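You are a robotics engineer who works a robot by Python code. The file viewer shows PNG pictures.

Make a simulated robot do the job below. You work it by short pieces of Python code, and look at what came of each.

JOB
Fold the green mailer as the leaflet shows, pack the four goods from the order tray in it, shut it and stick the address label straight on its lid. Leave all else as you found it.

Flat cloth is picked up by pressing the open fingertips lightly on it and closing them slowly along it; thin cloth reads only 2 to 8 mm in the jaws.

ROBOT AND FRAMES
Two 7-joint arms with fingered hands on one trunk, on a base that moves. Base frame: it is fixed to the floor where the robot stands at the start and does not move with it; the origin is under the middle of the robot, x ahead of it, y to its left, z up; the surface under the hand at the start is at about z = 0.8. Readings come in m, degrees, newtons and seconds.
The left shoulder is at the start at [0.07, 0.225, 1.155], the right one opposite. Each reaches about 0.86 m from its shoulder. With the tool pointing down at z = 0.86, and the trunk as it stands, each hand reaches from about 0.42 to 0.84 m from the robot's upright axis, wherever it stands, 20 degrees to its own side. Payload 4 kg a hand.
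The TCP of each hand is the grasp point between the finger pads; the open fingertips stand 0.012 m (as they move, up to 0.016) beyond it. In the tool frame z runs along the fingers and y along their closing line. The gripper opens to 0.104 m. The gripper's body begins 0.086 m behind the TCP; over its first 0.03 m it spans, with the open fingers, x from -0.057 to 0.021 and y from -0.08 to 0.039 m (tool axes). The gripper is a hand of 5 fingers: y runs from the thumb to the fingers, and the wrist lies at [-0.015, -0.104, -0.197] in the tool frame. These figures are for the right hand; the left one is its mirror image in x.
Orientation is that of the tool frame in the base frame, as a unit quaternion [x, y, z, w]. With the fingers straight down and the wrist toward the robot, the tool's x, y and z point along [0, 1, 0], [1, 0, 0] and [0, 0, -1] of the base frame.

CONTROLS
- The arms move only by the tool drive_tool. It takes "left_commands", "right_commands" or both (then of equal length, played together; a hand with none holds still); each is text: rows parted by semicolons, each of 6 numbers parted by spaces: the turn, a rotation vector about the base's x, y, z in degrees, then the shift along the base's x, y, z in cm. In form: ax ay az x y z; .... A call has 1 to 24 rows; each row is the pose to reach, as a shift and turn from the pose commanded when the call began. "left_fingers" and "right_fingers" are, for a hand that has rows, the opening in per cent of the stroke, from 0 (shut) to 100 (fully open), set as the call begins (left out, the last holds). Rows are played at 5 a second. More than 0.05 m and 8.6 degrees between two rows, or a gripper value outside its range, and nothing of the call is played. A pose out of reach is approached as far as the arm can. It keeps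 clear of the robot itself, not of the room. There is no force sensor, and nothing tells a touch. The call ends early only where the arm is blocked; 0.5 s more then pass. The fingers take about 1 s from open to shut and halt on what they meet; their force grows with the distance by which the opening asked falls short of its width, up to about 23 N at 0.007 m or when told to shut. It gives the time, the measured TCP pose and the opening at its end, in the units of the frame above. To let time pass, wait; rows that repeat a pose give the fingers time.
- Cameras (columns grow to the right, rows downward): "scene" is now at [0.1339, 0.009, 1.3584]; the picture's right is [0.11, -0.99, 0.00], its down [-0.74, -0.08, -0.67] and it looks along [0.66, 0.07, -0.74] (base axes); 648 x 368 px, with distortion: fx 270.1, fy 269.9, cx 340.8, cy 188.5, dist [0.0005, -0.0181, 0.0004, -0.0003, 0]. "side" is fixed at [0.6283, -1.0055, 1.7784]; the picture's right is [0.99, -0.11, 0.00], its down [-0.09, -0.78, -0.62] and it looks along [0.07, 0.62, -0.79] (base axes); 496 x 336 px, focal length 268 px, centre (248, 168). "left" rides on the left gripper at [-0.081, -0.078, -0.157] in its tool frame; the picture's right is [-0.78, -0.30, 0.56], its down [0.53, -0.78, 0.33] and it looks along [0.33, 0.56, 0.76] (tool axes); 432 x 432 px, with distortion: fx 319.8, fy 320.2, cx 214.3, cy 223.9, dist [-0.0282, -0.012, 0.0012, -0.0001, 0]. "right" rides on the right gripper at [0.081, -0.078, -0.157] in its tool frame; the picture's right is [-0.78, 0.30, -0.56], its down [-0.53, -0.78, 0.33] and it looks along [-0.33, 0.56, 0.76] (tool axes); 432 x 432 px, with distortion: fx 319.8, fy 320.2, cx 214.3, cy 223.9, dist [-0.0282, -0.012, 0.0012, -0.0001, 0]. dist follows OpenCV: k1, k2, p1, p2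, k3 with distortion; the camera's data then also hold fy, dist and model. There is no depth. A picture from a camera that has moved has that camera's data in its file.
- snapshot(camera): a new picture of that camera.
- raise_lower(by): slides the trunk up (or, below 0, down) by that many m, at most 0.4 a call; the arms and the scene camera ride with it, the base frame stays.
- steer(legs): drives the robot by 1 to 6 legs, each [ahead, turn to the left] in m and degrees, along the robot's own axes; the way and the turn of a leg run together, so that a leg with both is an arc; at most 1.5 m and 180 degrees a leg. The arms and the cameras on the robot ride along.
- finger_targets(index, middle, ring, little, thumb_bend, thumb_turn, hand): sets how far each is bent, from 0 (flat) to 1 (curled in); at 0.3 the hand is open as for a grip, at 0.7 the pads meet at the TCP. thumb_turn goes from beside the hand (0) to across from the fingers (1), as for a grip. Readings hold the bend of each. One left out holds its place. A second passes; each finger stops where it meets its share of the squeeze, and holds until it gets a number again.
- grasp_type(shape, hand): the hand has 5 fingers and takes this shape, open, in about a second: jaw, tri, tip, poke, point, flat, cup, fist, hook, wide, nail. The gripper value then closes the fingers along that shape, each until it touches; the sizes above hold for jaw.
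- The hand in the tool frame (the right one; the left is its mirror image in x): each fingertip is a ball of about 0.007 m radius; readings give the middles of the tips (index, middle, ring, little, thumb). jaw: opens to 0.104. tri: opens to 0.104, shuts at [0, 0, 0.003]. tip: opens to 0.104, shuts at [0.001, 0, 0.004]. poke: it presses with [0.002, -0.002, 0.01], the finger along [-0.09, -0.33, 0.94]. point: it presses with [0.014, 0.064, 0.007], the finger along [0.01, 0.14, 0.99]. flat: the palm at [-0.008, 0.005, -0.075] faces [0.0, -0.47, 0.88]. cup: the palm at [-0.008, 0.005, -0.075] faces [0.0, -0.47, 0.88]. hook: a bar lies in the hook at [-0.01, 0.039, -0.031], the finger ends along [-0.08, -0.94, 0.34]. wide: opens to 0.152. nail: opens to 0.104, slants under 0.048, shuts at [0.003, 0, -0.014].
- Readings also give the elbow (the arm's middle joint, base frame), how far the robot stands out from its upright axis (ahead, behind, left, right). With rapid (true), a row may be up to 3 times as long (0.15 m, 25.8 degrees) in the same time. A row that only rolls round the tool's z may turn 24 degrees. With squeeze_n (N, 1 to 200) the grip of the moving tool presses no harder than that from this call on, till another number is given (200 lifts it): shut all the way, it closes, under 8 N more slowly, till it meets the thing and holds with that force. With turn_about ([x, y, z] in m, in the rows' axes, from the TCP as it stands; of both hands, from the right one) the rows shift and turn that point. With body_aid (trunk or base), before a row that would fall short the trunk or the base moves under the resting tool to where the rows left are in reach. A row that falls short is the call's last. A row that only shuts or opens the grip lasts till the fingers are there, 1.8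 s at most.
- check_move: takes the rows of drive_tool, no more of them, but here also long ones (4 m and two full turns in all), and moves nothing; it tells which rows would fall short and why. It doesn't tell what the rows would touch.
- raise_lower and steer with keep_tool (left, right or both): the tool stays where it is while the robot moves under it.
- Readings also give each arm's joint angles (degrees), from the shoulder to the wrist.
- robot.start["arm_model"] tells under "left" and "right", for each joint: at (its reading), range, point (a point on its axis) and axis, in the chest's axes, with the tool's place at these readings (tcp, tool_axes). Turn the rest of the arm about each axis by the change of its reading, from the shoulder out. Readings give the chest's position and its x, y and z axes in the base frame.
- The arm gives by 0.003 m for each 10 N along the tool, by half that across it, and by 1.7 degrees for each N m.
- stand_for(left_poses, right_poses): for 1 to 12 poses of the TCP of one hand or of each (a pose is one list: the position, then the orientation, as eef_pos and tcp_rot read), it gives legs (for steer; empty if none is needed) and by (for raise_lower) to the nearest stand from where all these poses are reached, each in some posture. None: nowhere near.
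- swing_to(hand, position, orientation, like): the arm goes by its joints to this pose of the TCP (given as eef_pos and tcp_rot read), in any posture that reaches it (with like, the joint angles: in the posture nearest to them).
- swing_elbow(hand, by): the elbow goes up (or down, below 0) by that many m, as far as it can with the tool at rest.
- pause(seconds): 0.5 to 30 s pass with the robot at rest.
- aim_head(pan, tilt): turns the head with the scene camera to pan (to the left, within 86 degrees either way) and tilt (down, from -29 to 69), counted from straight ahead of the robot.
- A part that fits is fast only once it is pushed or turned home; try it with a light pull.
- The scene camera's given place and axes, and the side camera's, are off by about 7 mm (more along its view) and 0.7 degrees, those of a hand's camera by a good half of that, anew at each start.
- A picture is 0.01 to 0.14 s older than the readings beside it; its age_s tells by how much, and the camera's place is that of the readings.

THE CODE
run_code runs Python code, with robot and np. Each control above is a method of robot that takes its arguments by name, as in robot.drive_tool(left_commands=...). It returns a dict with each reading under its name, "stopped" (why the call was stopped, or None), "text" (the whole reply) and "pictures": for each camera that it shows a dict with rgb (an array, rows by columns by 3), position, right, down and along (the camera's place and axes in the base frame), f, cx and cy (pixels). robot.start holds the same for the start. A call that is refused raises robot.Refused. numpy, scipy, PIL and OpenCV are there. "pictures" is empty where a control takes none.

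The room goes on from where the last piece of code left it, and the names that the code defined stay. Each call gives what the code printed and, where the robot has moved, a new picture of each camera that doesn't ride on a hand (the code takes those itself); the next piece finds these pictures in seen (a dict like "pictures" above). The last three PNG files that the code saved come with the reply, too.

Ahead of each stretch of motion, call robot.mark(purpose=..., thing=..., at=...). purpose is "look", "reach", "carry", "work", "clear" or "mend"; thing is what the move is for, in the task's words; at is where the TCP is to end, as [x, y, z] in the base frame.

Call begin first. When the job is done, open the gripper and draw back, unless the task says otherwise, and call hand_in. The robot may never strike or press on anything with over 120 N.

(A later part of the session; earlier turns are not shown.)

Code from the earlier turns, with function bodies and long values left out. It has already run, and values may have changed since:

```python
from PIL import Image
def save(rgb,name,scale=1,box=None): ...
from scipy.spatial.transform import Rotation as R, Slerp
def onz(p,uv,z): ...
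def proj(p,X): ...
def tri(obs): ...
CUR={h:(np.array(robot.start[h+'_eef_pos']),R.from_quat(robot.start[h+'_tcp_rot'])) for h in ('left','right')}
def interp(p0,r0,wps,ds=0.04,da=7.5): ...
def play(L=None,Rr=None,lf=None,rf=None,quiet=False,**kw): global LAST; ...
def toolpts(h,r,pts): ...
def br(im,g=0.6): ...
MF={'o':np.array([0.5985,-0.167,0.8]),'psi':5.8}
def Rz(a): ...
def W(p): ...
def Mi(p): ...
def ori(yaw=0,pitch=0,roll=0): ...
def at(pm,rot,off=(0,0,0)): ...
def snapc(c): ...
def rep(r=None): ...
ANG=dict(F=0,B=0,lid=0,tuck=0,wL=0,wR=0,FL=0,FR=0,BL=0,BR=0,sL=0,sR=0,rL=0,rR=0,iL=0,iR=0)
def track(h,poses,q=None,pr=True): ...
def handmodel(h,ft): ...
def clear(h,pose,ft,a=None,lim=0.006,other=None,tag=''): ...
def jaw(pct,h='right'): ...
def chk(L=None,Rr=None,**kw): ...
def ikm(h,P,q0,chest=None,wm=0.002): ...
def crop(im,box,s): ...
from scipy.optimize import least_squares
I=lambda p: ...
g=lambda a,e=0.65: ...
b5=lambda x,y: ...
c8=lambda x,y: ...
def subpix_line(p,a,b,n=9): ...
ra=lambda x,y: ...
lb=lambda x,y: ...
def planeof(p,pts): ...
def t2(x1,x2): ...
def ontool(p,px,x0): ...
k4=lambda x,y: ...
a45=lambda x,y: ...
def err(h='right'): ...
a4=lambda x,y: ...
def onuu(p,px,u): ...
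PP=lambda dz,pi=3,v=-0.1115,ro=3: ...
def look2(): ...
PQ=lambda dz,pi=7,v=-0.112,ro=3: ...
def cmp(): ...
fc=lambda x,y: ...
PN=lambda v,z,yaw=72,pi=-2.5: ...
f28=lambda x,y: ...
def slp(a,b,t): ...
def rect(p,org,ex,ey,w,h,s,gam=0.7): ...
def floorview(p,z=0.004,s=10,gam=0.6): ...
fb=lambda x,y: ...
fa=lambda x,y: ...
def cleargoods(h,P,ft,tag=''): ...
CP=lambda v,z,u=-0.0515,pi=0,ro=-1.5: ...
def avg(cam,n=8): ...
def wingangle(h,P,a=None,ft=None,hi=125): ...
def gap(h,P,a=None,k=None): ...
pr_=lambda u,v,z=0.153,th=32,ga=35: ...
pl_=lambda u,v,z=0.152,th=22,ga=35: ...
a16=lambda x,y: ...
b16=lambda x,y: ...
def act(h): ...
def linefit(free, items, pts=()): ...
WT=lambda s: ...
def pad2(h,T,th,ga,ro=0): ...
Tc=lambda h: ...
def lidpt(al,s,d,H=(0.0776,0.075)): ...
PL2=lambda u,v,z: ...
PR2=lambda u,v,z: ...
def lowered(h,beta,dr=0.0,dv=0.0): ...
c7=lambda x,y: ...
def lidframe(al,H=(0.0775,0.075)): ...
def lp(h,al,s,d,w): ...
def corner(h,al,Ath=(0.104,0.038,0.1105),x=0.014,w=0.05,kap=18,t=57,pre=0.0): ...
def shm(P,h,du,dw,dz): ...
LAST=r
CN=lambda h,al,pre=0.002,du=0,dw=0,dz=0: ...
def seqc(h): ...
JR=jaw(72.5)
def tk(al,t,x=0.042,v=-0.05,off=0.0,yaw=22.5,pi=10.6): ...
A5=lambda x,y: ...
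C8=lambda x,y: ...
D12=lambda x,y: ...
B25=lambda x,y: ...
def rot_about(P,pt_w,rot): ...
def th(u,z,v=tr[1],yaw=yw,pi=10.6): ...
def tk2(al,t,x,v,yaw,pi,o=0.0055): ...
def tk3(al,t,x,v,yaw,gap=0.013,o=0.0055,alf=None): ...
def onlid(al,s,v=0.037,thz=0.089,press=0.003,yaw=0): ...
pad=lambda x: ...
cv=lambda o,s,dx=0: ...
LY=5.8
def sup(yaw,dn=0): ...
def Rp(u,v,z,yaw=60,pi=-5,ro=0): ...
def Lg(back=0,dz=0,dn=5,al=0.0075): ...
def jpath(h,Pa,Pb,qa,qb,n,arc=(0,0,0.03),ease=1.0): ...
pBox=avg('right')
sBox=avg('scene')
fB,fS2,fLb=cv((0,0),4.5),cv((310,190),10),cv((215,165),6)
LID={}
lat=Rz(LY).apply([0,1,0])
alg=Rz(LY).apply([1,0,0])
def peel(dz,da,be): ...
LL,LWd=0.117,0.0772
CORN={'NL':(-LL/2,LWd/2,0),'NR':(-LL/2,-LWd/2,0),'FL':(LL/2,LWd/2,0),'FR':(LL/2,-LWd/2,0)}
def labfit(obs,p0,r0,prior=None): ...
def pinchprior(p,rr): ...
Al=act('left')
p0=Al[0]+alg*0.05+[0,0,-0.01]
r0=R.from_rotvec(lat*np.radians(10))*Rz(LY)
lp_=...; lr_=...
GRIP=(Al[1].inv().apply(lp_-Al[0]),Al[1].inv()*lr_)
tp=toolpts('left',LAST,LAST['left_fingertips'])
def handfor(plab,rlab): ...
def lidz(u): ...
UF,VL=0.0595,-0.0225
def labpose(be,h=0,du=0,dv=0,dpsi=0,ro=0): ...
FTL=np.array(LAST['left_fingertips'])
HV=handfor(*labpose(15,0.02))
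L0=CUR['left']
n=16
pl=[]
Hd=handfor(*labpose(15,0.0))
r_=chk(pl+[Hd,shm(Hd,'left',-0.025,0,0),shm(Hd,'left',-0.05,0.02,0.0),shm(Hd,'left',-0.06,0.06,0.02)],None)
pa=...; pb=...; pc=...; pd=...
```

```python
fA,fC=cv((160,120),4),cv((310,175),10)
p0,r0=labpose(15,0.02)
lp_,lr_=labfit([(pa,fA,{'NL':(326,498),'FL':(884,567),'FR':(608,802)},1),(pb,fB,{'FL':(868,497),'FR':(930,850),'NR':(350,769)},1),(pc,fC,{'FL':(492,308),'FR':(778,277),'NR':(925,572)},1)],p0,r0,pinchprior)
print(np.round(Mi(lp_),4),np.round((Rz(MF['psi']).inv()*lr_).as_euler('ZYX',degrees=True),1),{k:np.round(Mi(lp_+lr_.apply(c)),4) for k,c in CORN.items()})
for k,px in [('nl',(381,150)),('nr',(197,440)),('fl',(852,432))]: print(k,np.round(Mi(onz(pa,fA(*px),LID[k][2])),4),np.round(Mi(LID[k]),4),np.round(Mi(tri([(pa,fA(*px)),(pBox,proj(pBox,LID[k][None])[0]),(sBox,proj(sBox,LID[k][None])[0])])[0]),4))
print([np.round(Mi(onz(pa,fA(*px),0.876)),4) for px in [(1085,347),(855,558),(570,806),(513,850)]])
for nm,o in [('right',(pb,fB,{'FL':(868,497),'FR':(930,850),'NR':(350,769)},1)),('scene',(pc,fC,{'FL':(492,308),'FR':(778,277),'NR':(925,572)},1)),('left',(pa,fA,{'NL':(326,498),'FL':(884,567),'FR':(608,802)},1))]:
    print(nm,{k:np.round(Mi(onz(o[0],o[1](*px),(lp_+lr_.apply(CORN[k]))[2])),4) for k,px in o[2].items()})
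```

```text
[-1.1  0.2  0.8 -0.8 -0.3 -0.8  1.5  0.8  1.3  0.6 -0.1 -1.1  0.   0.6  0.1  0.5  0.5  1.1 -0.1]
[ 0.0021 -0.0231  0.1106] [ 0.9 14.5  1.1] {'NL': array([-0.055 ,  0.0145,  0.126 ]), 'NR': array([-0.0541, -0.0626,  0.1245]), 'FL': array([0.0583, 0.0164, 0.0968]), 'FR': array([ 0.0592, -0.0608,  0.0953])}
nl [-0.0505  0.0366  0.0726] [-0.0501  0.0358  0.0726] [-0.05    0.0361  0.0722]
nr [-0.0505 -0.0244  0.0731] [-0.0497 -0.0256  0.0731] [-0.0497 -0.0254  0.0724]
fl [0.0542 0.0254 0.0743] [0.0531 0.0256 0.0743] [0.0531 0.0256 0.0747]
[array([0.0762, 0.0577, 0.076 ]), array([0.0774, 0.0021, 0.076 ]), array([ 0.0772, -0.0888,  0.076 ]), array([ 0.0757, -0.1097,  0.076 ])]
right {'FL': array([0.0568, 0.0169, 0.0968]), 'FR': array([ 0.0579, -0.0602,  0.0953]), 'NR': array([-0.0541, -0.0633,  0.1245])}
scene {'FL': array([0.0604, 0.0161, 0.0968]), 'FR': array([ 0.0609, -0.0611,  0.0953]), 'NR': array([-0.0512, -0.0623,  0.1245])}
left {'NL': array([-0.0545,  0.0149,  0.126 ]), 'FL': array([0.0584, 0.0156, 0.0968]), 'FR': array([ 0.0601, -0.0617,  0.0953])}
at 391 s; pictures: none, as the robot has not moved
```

```python
Al=act('left'); Lc=CUR['left']
GRIP=(Lc[1].inv().apply(lp_-Lc[0]),Lc[1].inv()*lr_)   # relative to the commanded pose, so the standing error is included
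def lidz(u): return 0.0757-(0.0765-u)*np.tan(np.radians(1.4))
HD=handfor(*labpose(14.8,-0.0007,dpsi=0.3)); clear('left',HD,np.array(LAST['left_fingertips']),lim=0.012)
def Ri(u,v,z,yaw=55,pi=-5,ro=0): return at([u,v,z],ori(yaw,pi,ro),JR[0])
zi=lidz(0.0595)+0.0006+(0.0595-0.0515)*np.tan(np.radians(14.8))+0.0072
print(zi)
for yw,pi in [(55,-5),(65,-5),(75,-5),(65,0)]:
    RT_=Ri(0.0533,VL,zi,yw,pi); clear('right',RT_,JR,lim=0.01,other=(HD,FTL),tag=str((yw,pi)))
    n1,C1,R1=handmodel('right',JR); n2,C2,R2=handmodel('left',FTL); d=np.linalg.norm((RT_[0]+RT_[1].apply(C1))[:,None]-(HD[0]+HD[1].apply(C2))[None],axis=2)-R1[:,None]-R2[None]; i,j=np.unravel_index(d.argmin(),d.shape); print(n1[i],n2[j],round(d.min(),3))
print(LAST['right_fingertips'])
```

```text
F/mid 5; F/ring 11; lid/mid 11; tuck/mid 11
0.08519822012323292
(55, -5) B/midT 5; B/ringT 6; lid/idxT 2; lid/midT 1; lid/ringT 6
th ringT 0.065
(65, -5) B/midT 4; B/ringT 7; lid/idxT 2; lid/midT 1; lid/ringT 7
th ringT 0.08
(75, -5) B/midT 3; B/ringT 8; lid/idxT 2; lid/midT 1; lid/ringT 8; rR/thT 10; iR/thT 10
idx thT 0.079
(65, 0) B/midT 4; B/ringT 7; lid/idxT 2; lid/midT 1; lid/ringT 7; lid/thT 3; wR/thT 3; sR/thT 8; rR/thT 4; iR/thT 4
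idx thT 0.079
[[0.0069, 0.0438, 0.0035], [-0.011, 0.0453, 0.0038], [-0.0277, 0.0459, 0.0005], [-0.0433, 0.0472, -0.0144], [0.0001, -0.0456, 0.0033]]
at 391 s; pictures: none, as the robot has not moved
```

```python
FR_=np.array(LAST['right_fingertips'])
def Ri(u,v,z,yaw=55,pi=-5,ro=0): return at([u,v,z],ori(yaw,pi,ro),FR_[0])
RO=max((-8,8),key=lambda ro:(lambda P_:(P_[0]+P_[1].apply(FR_[1]))[2])(Ri(0,0,0,ro=ro))); print(RO)
RP=lambda dz,dv=0,du=0:Ri(0.0533+du,VL+dv,zi+dz,55,-5,RO)
clear('right',RP(-0.0012),FR_,lim=0.01,other=(HD,FTL))
pl=interp(*Lc,[(*handfor(*labpose(14.8,0.004,dpsi=0.3)),2),(*HD,2)])
prr=interp(*CUR['right'],[(*RP(0.022,-0.012),4),(*RP(0.008),1),(*RP(0.002),1),(*RP(-0.0012),1)])
r_=chk(pl+[pl[-1]]*(len(prr)-len(pl)),prr)
if 'every row' in r_['text']:
    robot.mark(purpose='carry',thing='address label',at=[float(x) for x in HD[0]])
    r=play(pl,prr,quiet=True); err('left'); err('right'); rep()
    pa,pb,pc,pd=avg('left',4),avg('right',4),avg('scene',4),avg('side',4)
    save(br(crop(I(pa),(160,120,432,400),4),0.8),'a.png'); save(br(I(pb).resize((1080,1080),Image.BICUBIC),0.8),'b.png'); save(br(crop(I(pc),(310,175,435,285),10),0.8),'c.png')
```

```text
-8
 B/midT 5; B/ringT 9; lid/idxT 1; lid/midT 3; lid/ringT 9
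every row is in reach
left at [-45.2 -22.3 102.8] err mm [ 0.1  0.5 -0.5] deg [ 0.2  0.1 -0.2]
right at [ 34.7 -63.2  94.1] err mm [ 1.  -1.7  1.9] deg [ 0.4 -0.3  0.1]
left tips M [[-41.0, -17.7, 96.3], [-47.6, -33.8, 98.9], [-41.7, -24.6, 107.5]] tool [[-6.3, 5.2, 3.8], [11.2, 3.4, 4.1], [0.9, -5.8, 2.4]] [0.7, 0.71, 0.72, 0.72, 0.71, 1.0]
right tips M [[56.3, -25.3, 85.8], [69.8, -32.9, 88.4], [8.8, -100.9, 94.4]] tool [[4.6, 44.0, 4.3], [-11.0, 45.3, 3.8], [0.1, -45.6, 3.3]] [0.41, 0.41, 0.41, 0.41, 0.42, 0.99]
at 393 s; pictures: scene, side, a.png, b.png, c.png
```

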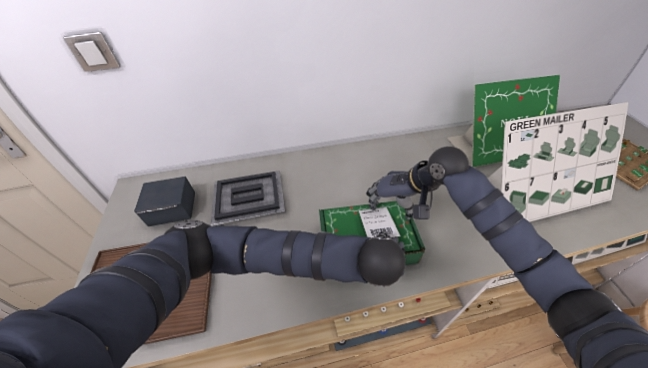

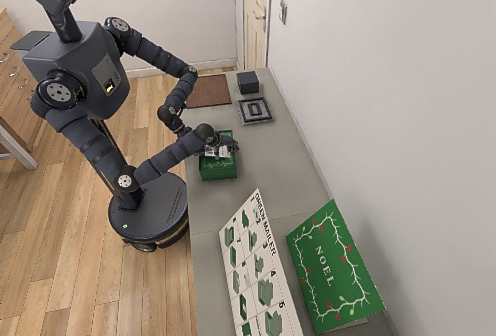

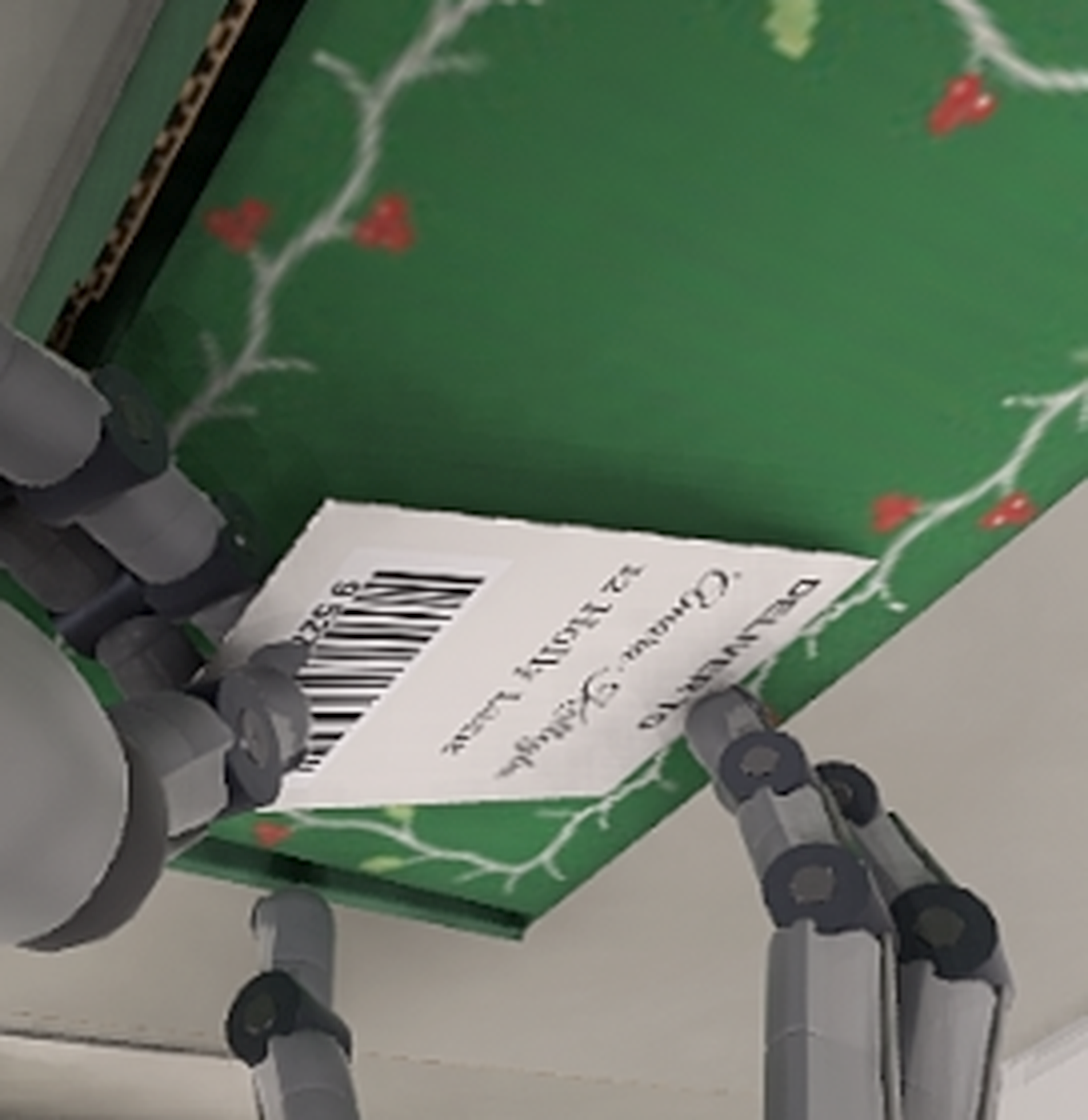

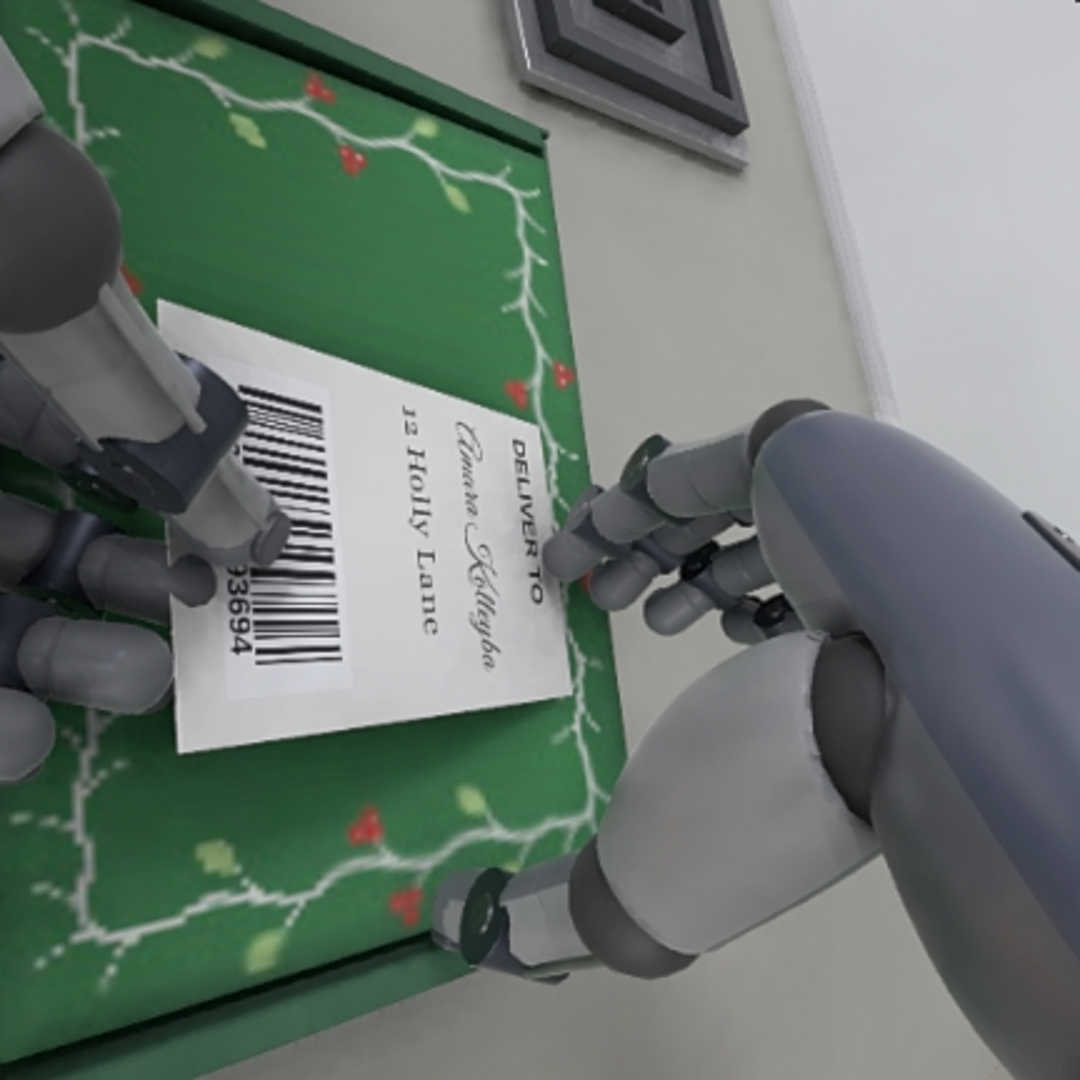

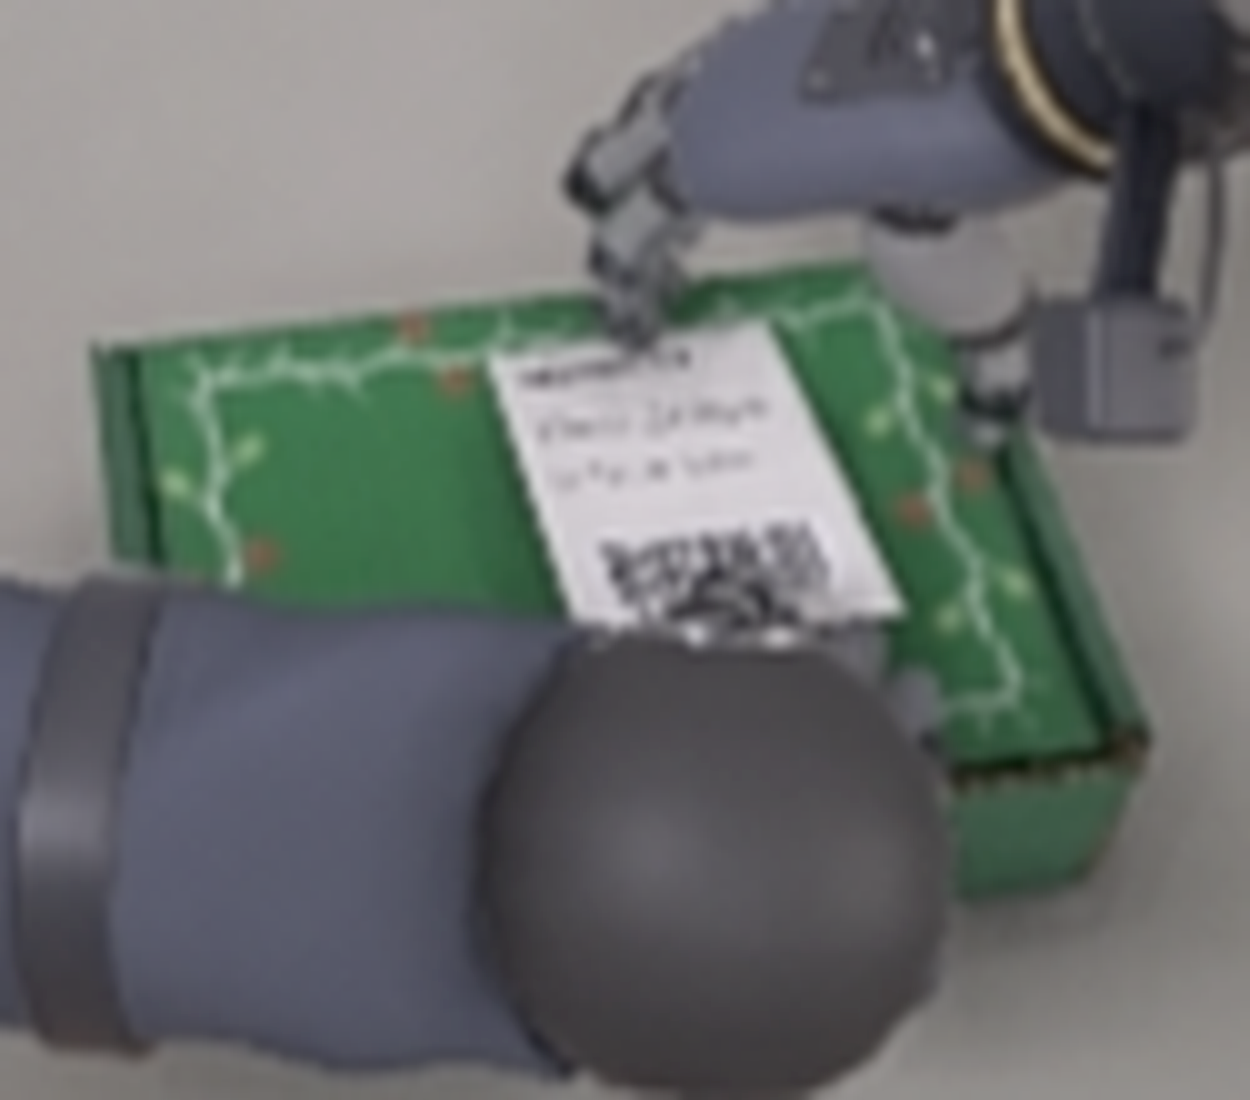

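```python
p0,r0=labpose(15,0.0)
lp_,lr_=labfit([(pa,fA,{'NL':(326,498),'FL':(876,561),'FR':(604,796)},1),(pb,B25,{'NL':(158,298),'FL':(539,426),'FR':(571,694),'NR':(177,753)},1),(pc,fC,{'FL':(487,355),'FR':(768,322),'NR':(907,612)},1)],p0,r0,pinchprior)
print(np.round(Mi(lp_),4),np.round((Rz(MF['psi']).inv()*lr_).as_euler('ZYX',degrees=True),1),{k:np.round(Mi(lp_+lr_.apply(c)),4) for k,c in CORN.items()})
for k,a,b,c in [('fl berry',(895,513),(516,392),(456,380)),('fl outer',(1008,510),(561,375),(413,327)),('FL',(876,561),(539,426),(487,355)),('FR',(604,796),(571,694),(768,322))]:
    print(k,np.round(Mi(tri([(pa,fA(*a)),(pb,B25(*b)),(pc,fC(*c))])[0]),4))
tp=toolpts('right',LAST,LAST['right_fingertips']); print('index in label frame',np.round(lr_.inv().apply(tp[:2]-lp_)-[LL/2,0,0],4))
```

```text
[-1.3  0.6  0.7 -0.6 -0.2 -0.6  0.1  0.2  0.5  0.9  0.7  0.2  0.1 -1.1  0.4  0.4  0.3  0.4  0.4  0.8  0. ]
[ 0.0047 -0.0238  0.0895] [ 0.2 15.2  0. ] {'NL': array([-0.0519,  0.0147,  0.1049]), 'NR': array([-0.0516, -0.0625,  0.1049]), 'FL': array([0.061 , 0.015 , 0.0742]), 'FR': array([ 0.0612, -0.0622,  0.0741])}
fl berry [0.0542 0.0252 0.0745]
fl outer [0.0732 0.0335 0.0742]
FL [0.0606 0.0154 0.075 ]
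FR [ 0.0612 -0.0618  0.0746]
index in label frame [[-0.0077 -0.0017  0.01  ]
 [ 0.0046 -0.0093  0.016 ]]
at 393 s; pictures: none, as the robot has not moved
```

```python
Rq=lambda d:(CUR['right'][0]+[0,0,-d],CUR['right'][1])
R_a,R_b,R_c=Rq(0.0015),Rq(0.003),Rq(0.004)
Hd=CUR['left']
pl=[shm(Hd,'left',-0.008,0.001,0),shm(Hd,'left',-0.018,0.001,0),shm(Hd,'left',-0.032,0.002,0.002),shm(Hd,'left',-0.05,0.015,0.012)]
print([np.round(Mi(p[0]),3) for p in pl])
```

```text
[array([-0.053, -0.022,  0.103]), array([-0.063, -0.022,  0.103]), array([-0.077, -0.021,  0.105]), array([-0.095, -0.008,  0.115])]
at 393 s; pictures: none, as the robot has not moved
```

```python
robot.mark(purpose='clear',thing='address label',at=[float(x) for x in pl[-1][0]])
r=play([Hd]*4,[R_a]*4,lf=14,quiet=True); print(LAST['left_width'],LAST['left_fingertips'][0],LAST['left_fingertips'][4]); err('right')
pq=snapc('right')
if LAST['left_width']>0.005:
    r=play(pl,[R_a,R_b,R_c,R_c],quiet=True); err('right'); rep()
pa,pb,pc,pd=avg('left',4),avg('right',4),avg('scene',4),avg('side',4)
save(br(crop(I(pa),(160,120,432,400),4),0.8),'a.png'); save(np.hstack([br(I(p).resize((864,864),Image.BICUBIC),0.8) for p in (pq,pb)]),'b.png'); save(br(crop(I(pc),(310,175,435,285),10),0.8),'c.png')
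```

```text
0.0146 [-0.0053, 0.0144, 0.0038] [0.0, -0.0152, 0.0026]
right at [ 34.6 -62.3  92.9] err mm [ 0.9 -0.8  2.2] deg [ 0.5 -0.5 -0.2]
right at [ 36.1 -62.8  91.9] err mm [ 2.4 -1.3  3.7] deg [ 0.7 -0.5  0.1]
left tips M [[-94.8, -3.1, 99.4], [-101.7, -17.2, 99.2], [-88.5, -9.9, 128.1]] tool [[-5.3, 14.4, 3.8], [10.3, 15.6, 4.0], [0.0, -15.2, 2.6]] [0.64, 0.64, 0.65, 0.64, 0.63, 1.0]
right tips M [[55.8, -23.8, 83.3], [71.2, -32.4, 86.4], [10.2, -100.5, 91.9]] tool [[6.8, 43.8, 4.6], [-11.0, 45.3, 3.8], [0.1, -45.6, 3.3]] [0.41, 0.41, 0.41, 0.41, 0.42, 0.99]
at 396 s; pictures: scene, side, a.png, b.png, c.png
```

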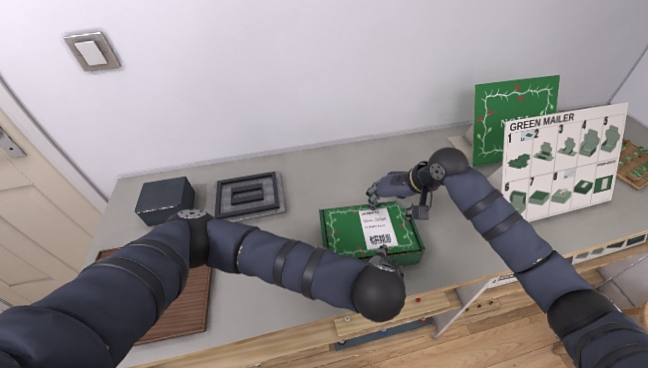

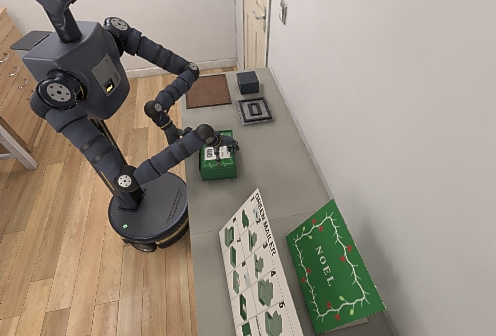

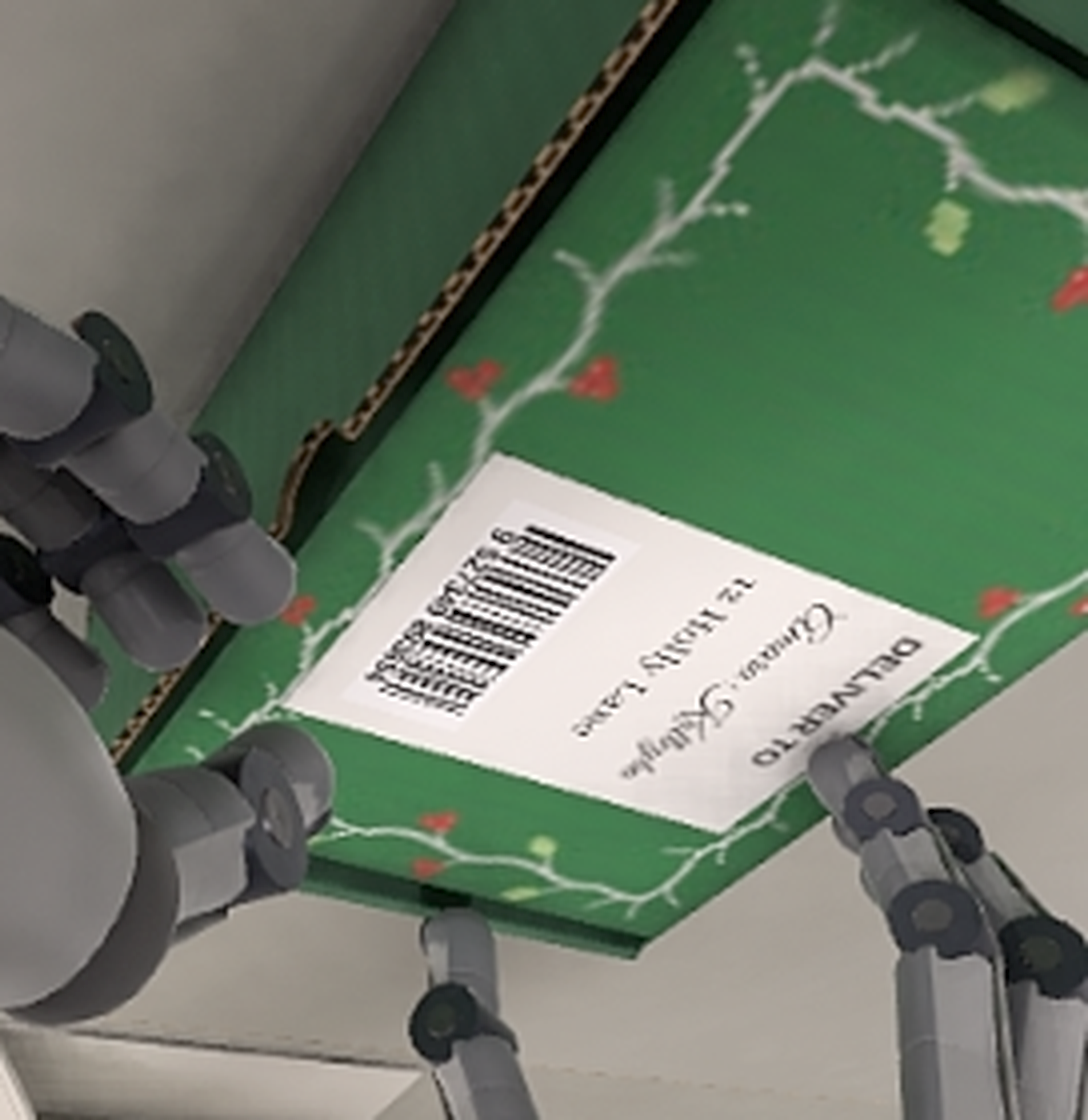

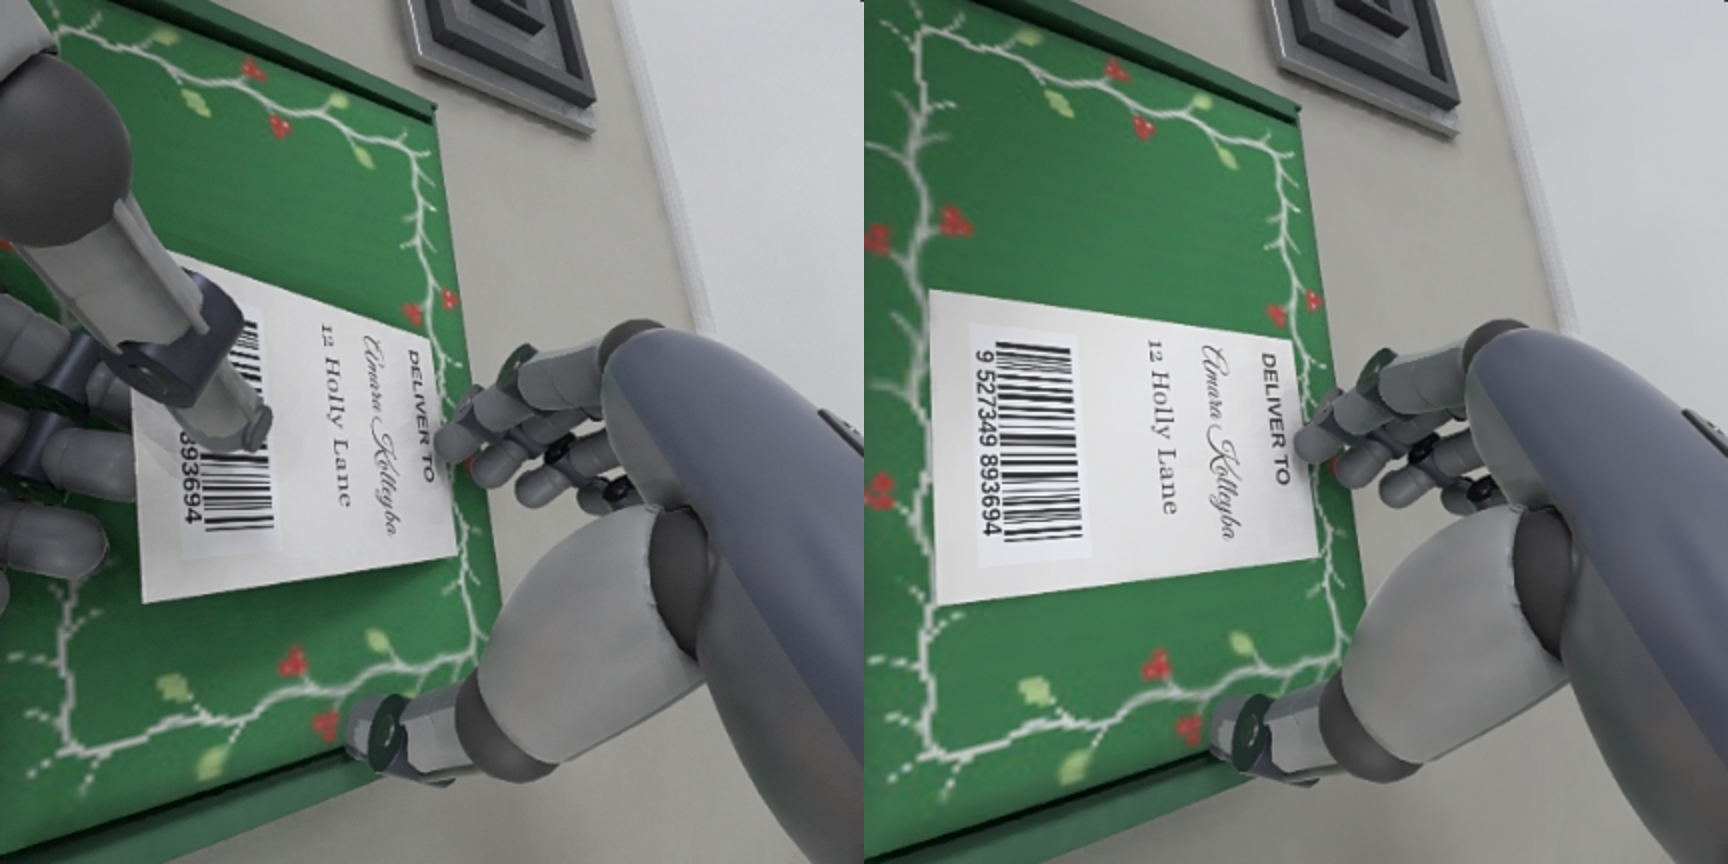

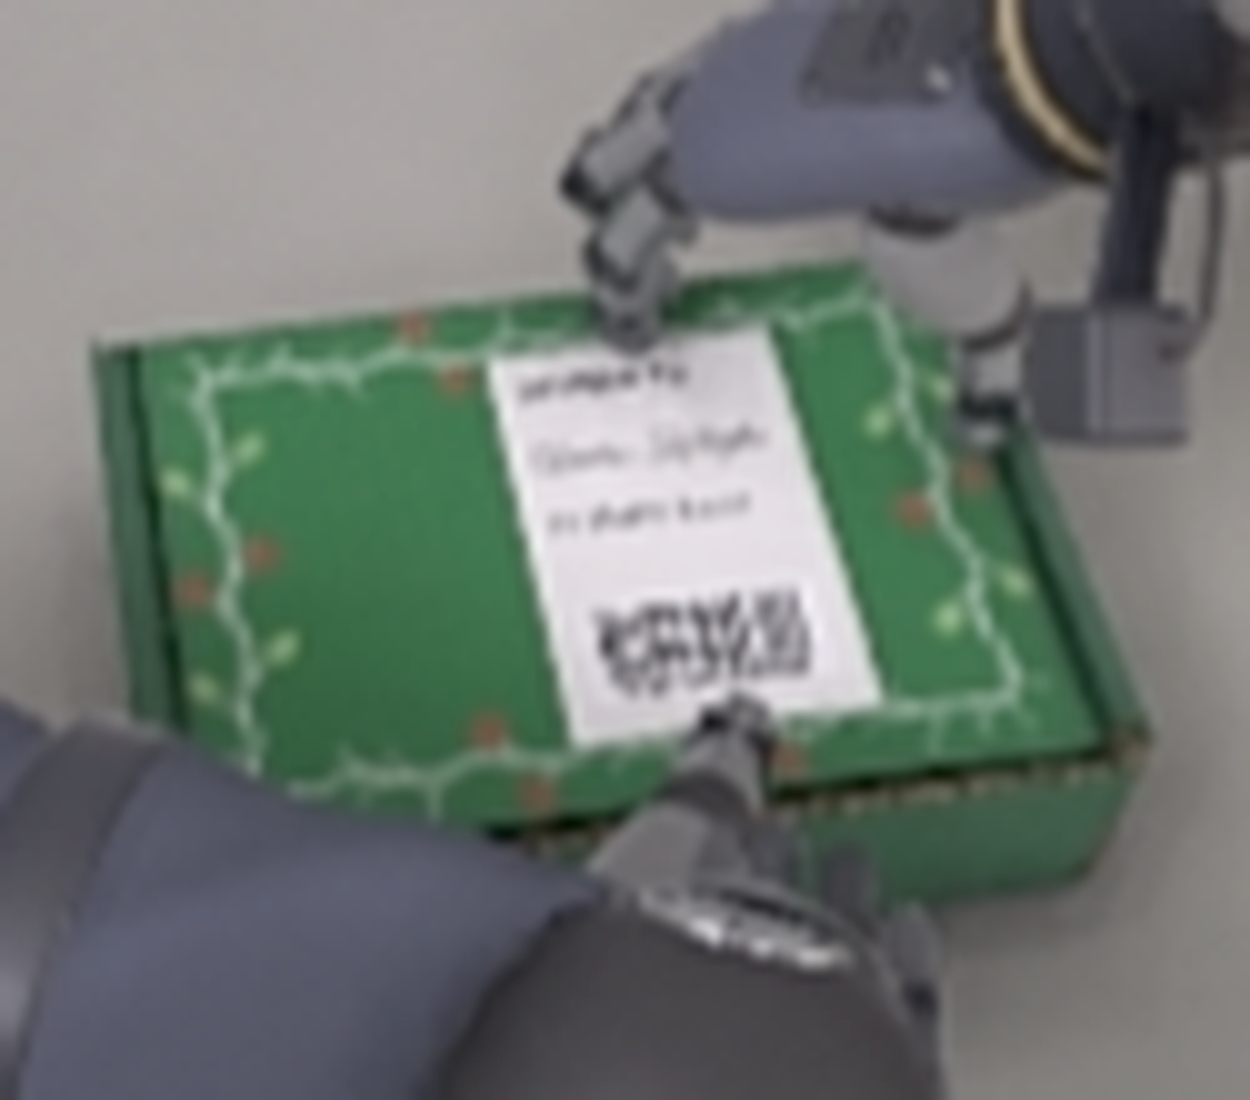

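```python
FR_=np.array(LAST['right_fingertips']); MID=(JR[0]+JR[1])/2
def Rm(u,v,dz,yaw=55,pi=-8): return at([u,v,0.0735+u*0.019+0.0085+dz],ori(yaw,pi,0),MID)
Rc0=CUR['right']
prr=[(Rc0[0]+[0,0,0.011],Rc0[1])]; prr+=interp(*prr[0],[(*Rm(0.012,VL,0.012),3),(*Rm(0.002,VL,0.005),1),(*Rm(0.002,VL,-0.002),1),(*Rm(0.002,VL,-0.006),1)]); prr+=[prr[-1]]*5
Lc=CUR['left']; LREST=(W([-0.10,0.24,0.20]),Rz(8)*Lc[1]); pl=[]
for i in range(1,11):
    s=i/10; s=0.6*s+0.4*(3*s*s-2*s**3); pl.append((Lc[0]+(LREST[0]-Lc[0])*s+np.array([-0.01,0,0.02])*np.sin(np.pi*s),slp(Lc[1],LREST[1],s)))
for i,P_ in enumerate(pl): clear('left',P_,jaw(min(100,14+15*i),'left'),lim=0.015,other=(prr[i],JR),tag='L%d'%i)
clear('right',prr[-1],JR,lim=0.004); track('left',pl[1::2])
r_=chk(pl+[pl[-1]]*(len(prr)-len(pl)),prr)
if 'every row' in r_['text']:
    robot.mark(purpose='work',thing='address label',at=[float(x) for x in prr[-1][0]])
    r=play(pl,prr,lf=100,quiet=True,squeeze_n=200); err('right'); err('left'); rep()
    pa,pb,pc,pd=avg('left',4),avg('right',4),avg('scene',4),avg('side',4)
    save(np.hstack([br(I(p).resize((864,864),Image.BICUBIC),0.8) for p in (pa,pb)]),'b.png'); save(br(crop(I(pc),(310,175,435,285),10),0.8),'c.png')
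```

```text
L0 
L1 
L2 
L3 
L4 
L5 
L6 
L7 
L8 
L9 
 lid/idxT -5; lid/mid 3; lid/midT -6; lid/ringT -3
[  57   17  -93  125 -158   97   94] e0.000 elbow [-0.1   0.36  0.27] wrist [-0.242  0.089  0.303]
[  58   25  -92  136 -156  102   96] e0.000 elbow [-0.09  0.4   0.28] wrist [-0.249  0.139  0.33 ]
[  59   31  -90  142 -152  105   97] e0.019 elbow [-0.09  0.44  0.3 ] wrist [-0.243  0.171  0.347]
[  64   37  -90  142 -143  104   99] e0.049 elbow [-0.09  0.47  0.33] wrist [-0.217  0.187  0.357]
[  96   42 -118  142 -130   81  109] e0.066 elbow [-0.07  0.49  0.47] wrist [-0.185  0.217  0.367]
left hand would fall short: row 6, 7, 8, 9, 10, 11, 12 (row 6: joint 4 at its end (1 is at the shoulder); short by 0.016 m and 0.0 degrees; the last pose is in reach with the trunk moved by 0.15 m; with body_aid the robot looks for a place from which the rows are in reach)
at 396 s; pictures: scene, side
```

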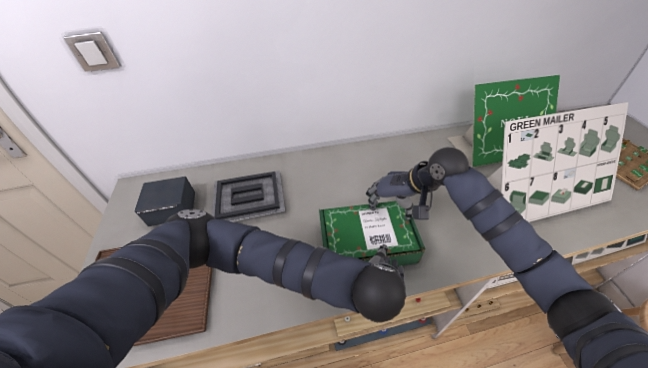

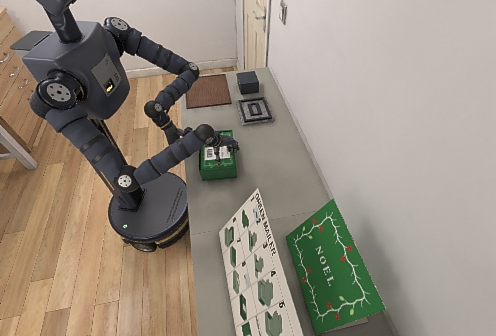

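```python
LREST=(W([-0.055,0.25,0.16]),Rz(-20)*R.from_rotvec(Rz(MF['psi']).apply([0,-1,0])*np.radians(12))*Lc[1]); pl=[]
for i in range(1,11):
    s=i/10; s=0.6*s+0.4*(3*s*s-2*s**3); pl.append((Lc[0]+(LREST[0]-Lc[0])*s+np.array([-0.012,0,0.02])*np.sin(np.pi*s),slp(Lc[1],LREST[1],s)))
for i,P_ in enumerate(pl): clear('left',P_,jaw(min(100,14+15*i),'left'),lim=0.015,other=(prr[i],JR),tag='L%d'%i)
track('left',pl[1::2])
r_=chk(pl+[pl[-1]]*(len(prr)-len(pl)),prr)
```

```text
L0 
L1 
L2 
L3 
L4 
L5 
L6 
L7 
L8 
L9 
[  57   20  -96  126 -160   92   91] e0.000 elbow [-0.09  0.38  0.28] wrist [-0.236  0.103  0.291]
[  65   32 -104  137 -162   86   92] e0.000 elbow [-0.08  0.44  0.33] wrist [-0.234  0.172  0.303]
[  63   49 -100  142 -162   75   79] e0.015 elbow [-0.12  0.53  0.34] wrist [-0.208  0.237  0.309]
[   9   63  -46  142 -162   57   44] e0.018 elbow [-0.27  0.62  0.29] wrist [-0.193  0.319  0.286]
[   0   76  -40  142 -162   43   46] e0.006 elbow [-0.28  0.66  0.36] wrist [-0.19   0.368  0.287]
left hand would fall short: row 6, 7, 8, 9, 10, 11, 12 (row 6: joint 4, 5 at its end (1 is at the shoulder); short by 0.023 m and 2.0 degrees; another posture of the arm reaches the last pose; with body_aid the robot looks for a place from which the rows are in reach)
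at 396 s; pictures: scene, side
```

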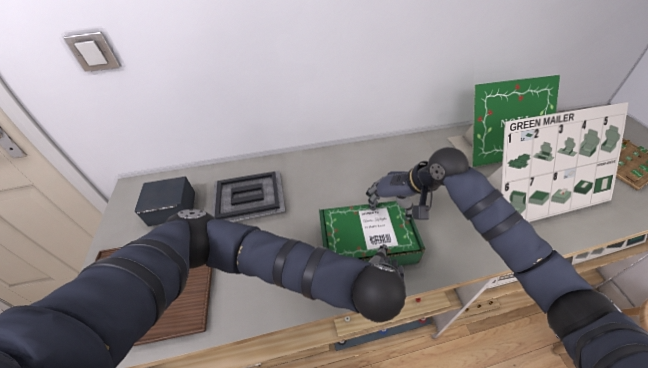

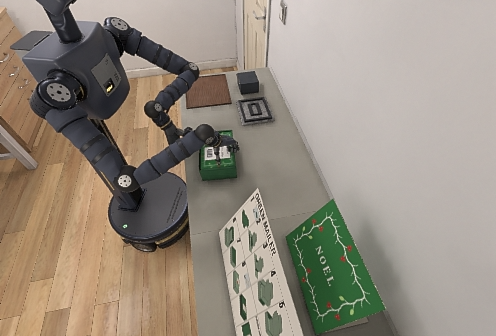

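```python
import io,contextlib
hax=Lc[1].apply([0,0.47,0.88])
good=[]
for (u,v,z),yw,up,ro in [((0.0,0.28,0.15),0,0,0),((0.0,0.28,0.15),0,0,30),((0.0,0.28,0.15),-10,10,30),((-0.01,0.27,0.16),0,15,45),((0.0,0.28,0.15),0,10,60)]:
    T_=(W([u,v,z]),Rz(yw)*R.from_rotvec(Rz(MF['psi']).apply([0,-1,0])*np.radians(up))*R.from_rotvec(hax*np.radians(ro))*Lc[1]); pl=[]
    for i in range(1,12):
        s=i/11; s=0.6*s+0.4*(3*s*s-2*s**3); pl.append((Lc[0]+(T_[0]-Lc[0])*s+np.array([0,0,0.018])*np.sin(np.pi*s),slp(Lc[1],T_[1],s)))
    print((u,v,z),yw,up,ro,np.round(track('left',pl,pr=False))); r_=chk(pl+[pl[-1]],prr)
    b=io.StringIO()
    with contextlib.redirect_stdout(b):
        for i,P_ in enumerate(pl): clear('left',P_,jaw(min(100,14+15*i),'left'),lim=0.015,other=(prr[i],JR),tag='')
    print([l for l in b.getvalue().split('\n') if l.strip()])
    good.append(pl)
```

```text
(0.0, 0.28, 0.15) 0 0 0 [  61.   74.  -92.  137. -148.   57.   69.]
every row is in reach
[]
(0.0, 0.28, 0.15) 0 0 30 [  70.   75. -103.  137. -154.   58.   45.]
every row is in reach
[]
(0.0, 0.28, 0.15) -10 10 30 [ -13.   62.  -16.  136. -158.   55.    6.]
left hand would fall short: row 7, 8, 9 (row 7: joint 5 at its end (1 is at the shoulder); short by 0.018 m and 2.0 degrees; another posture of the arm reaches the last pose; with body_aid the robot looks for a place from which the rows are in reach)
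[]
(-0.01, 0.27, 0.16) 0 15 45 [ -16.  -19.   22.  139. -162.   73.  -85.]
left hand would fall short: row 8, 9, 10, 11, 12 (row 8: joint 3, 5 at its end (1 is at the shoulder); short by 0.028 m and 5.0 degrees; another posture of the arm reaches the last pose; with body_aid the robot looks for a place from which the rows are in reach)
[]
(0.0, 0.28, 0.15) 0 10 60 [ -18.   18.    7.  137. -162.   72.  -60.]
left hand would fall short: row 8, 9, 10, 11, 12 (row 8: joint 3, 5 at its end (1 is at the shoulder); short by 0.023 m and 4.0 degrees; another posture of the arm reaches the last pose; with body_aid the robot looks for a place from which the rows are in reach)
[' sL/ringT 15; rL/ringT 15']
at 396 s; pictures: scene, side
```

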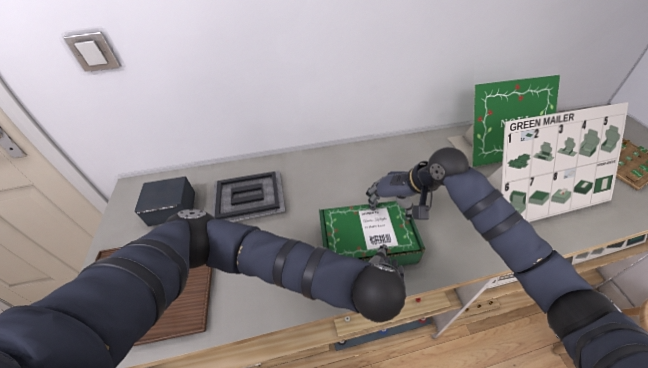

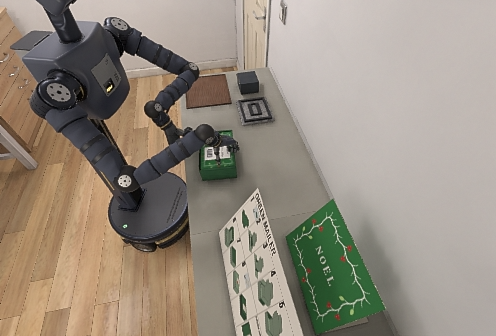

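```python
pl=good[0]
for i,P_ in enumerate(pl): clear('left',P_,jaw(min(75,14+25*i),'left'),lim=0.012,other=(prr[i],JR),tag='L%d'%i)
robot.mark(purpose='work',thing='address label',at=[float(x) for x in prr[-1][0]])
r=play(pl,prr,lf=75,quiet=True,squeeze_n=200); err('right'); err('left'); rep()
pa,pb,pc,pd=avg('left',4),avg('right',4),avg('scene',4),avg('side',4)
save(np.hstack([br(I(p).resize((864,864),Image.BICUBIC),0.8) for p in (pa,pb)]),'b.png'); save(br(crop(I(pc),(310,175,435,285),10),0.8),'c.png')
```

```text
L0 
L1 
L2 
L3 
L4 
L5 
L6 
L7 
L8 
L9 
L10 
right at [-23.3 -58.   91.8] err mm [ 1.6 -1.4  6. ] deg [ 0.7 -0.9  0.1]
left at [  2.4 281.2 147.8] err mm [ 2.4  1.2 -2.2] deg [-0.1 -0.  -0.1]
left tips M [[-6.6, 289.1, 102.6], [-14.1, 273.7, 103.6], [20.0, 276.7, 191.2]] tool [[-6.3, 46.2, 3.9], [10.9, 46.4, 3.7], [-0.6, -47.0, 2.6]] [0.4, 0.4, 0.4, 0.42, 0.41, 0.99]
right tips M [[-2.9, -17.8, 81.5], [10.8, -28.8, 84.1], [-49.6, -95.4, 94.0]] tool [[6.3, 45.6, 4.8], [-11.2, 44.1, 2.5], [0.1, -45.6, 3.3]] [0.41, 0.42, 0.41, 0.41, 0.42, 0.99]
at 400 s; pictures: scene, side, b.png, c.png
```

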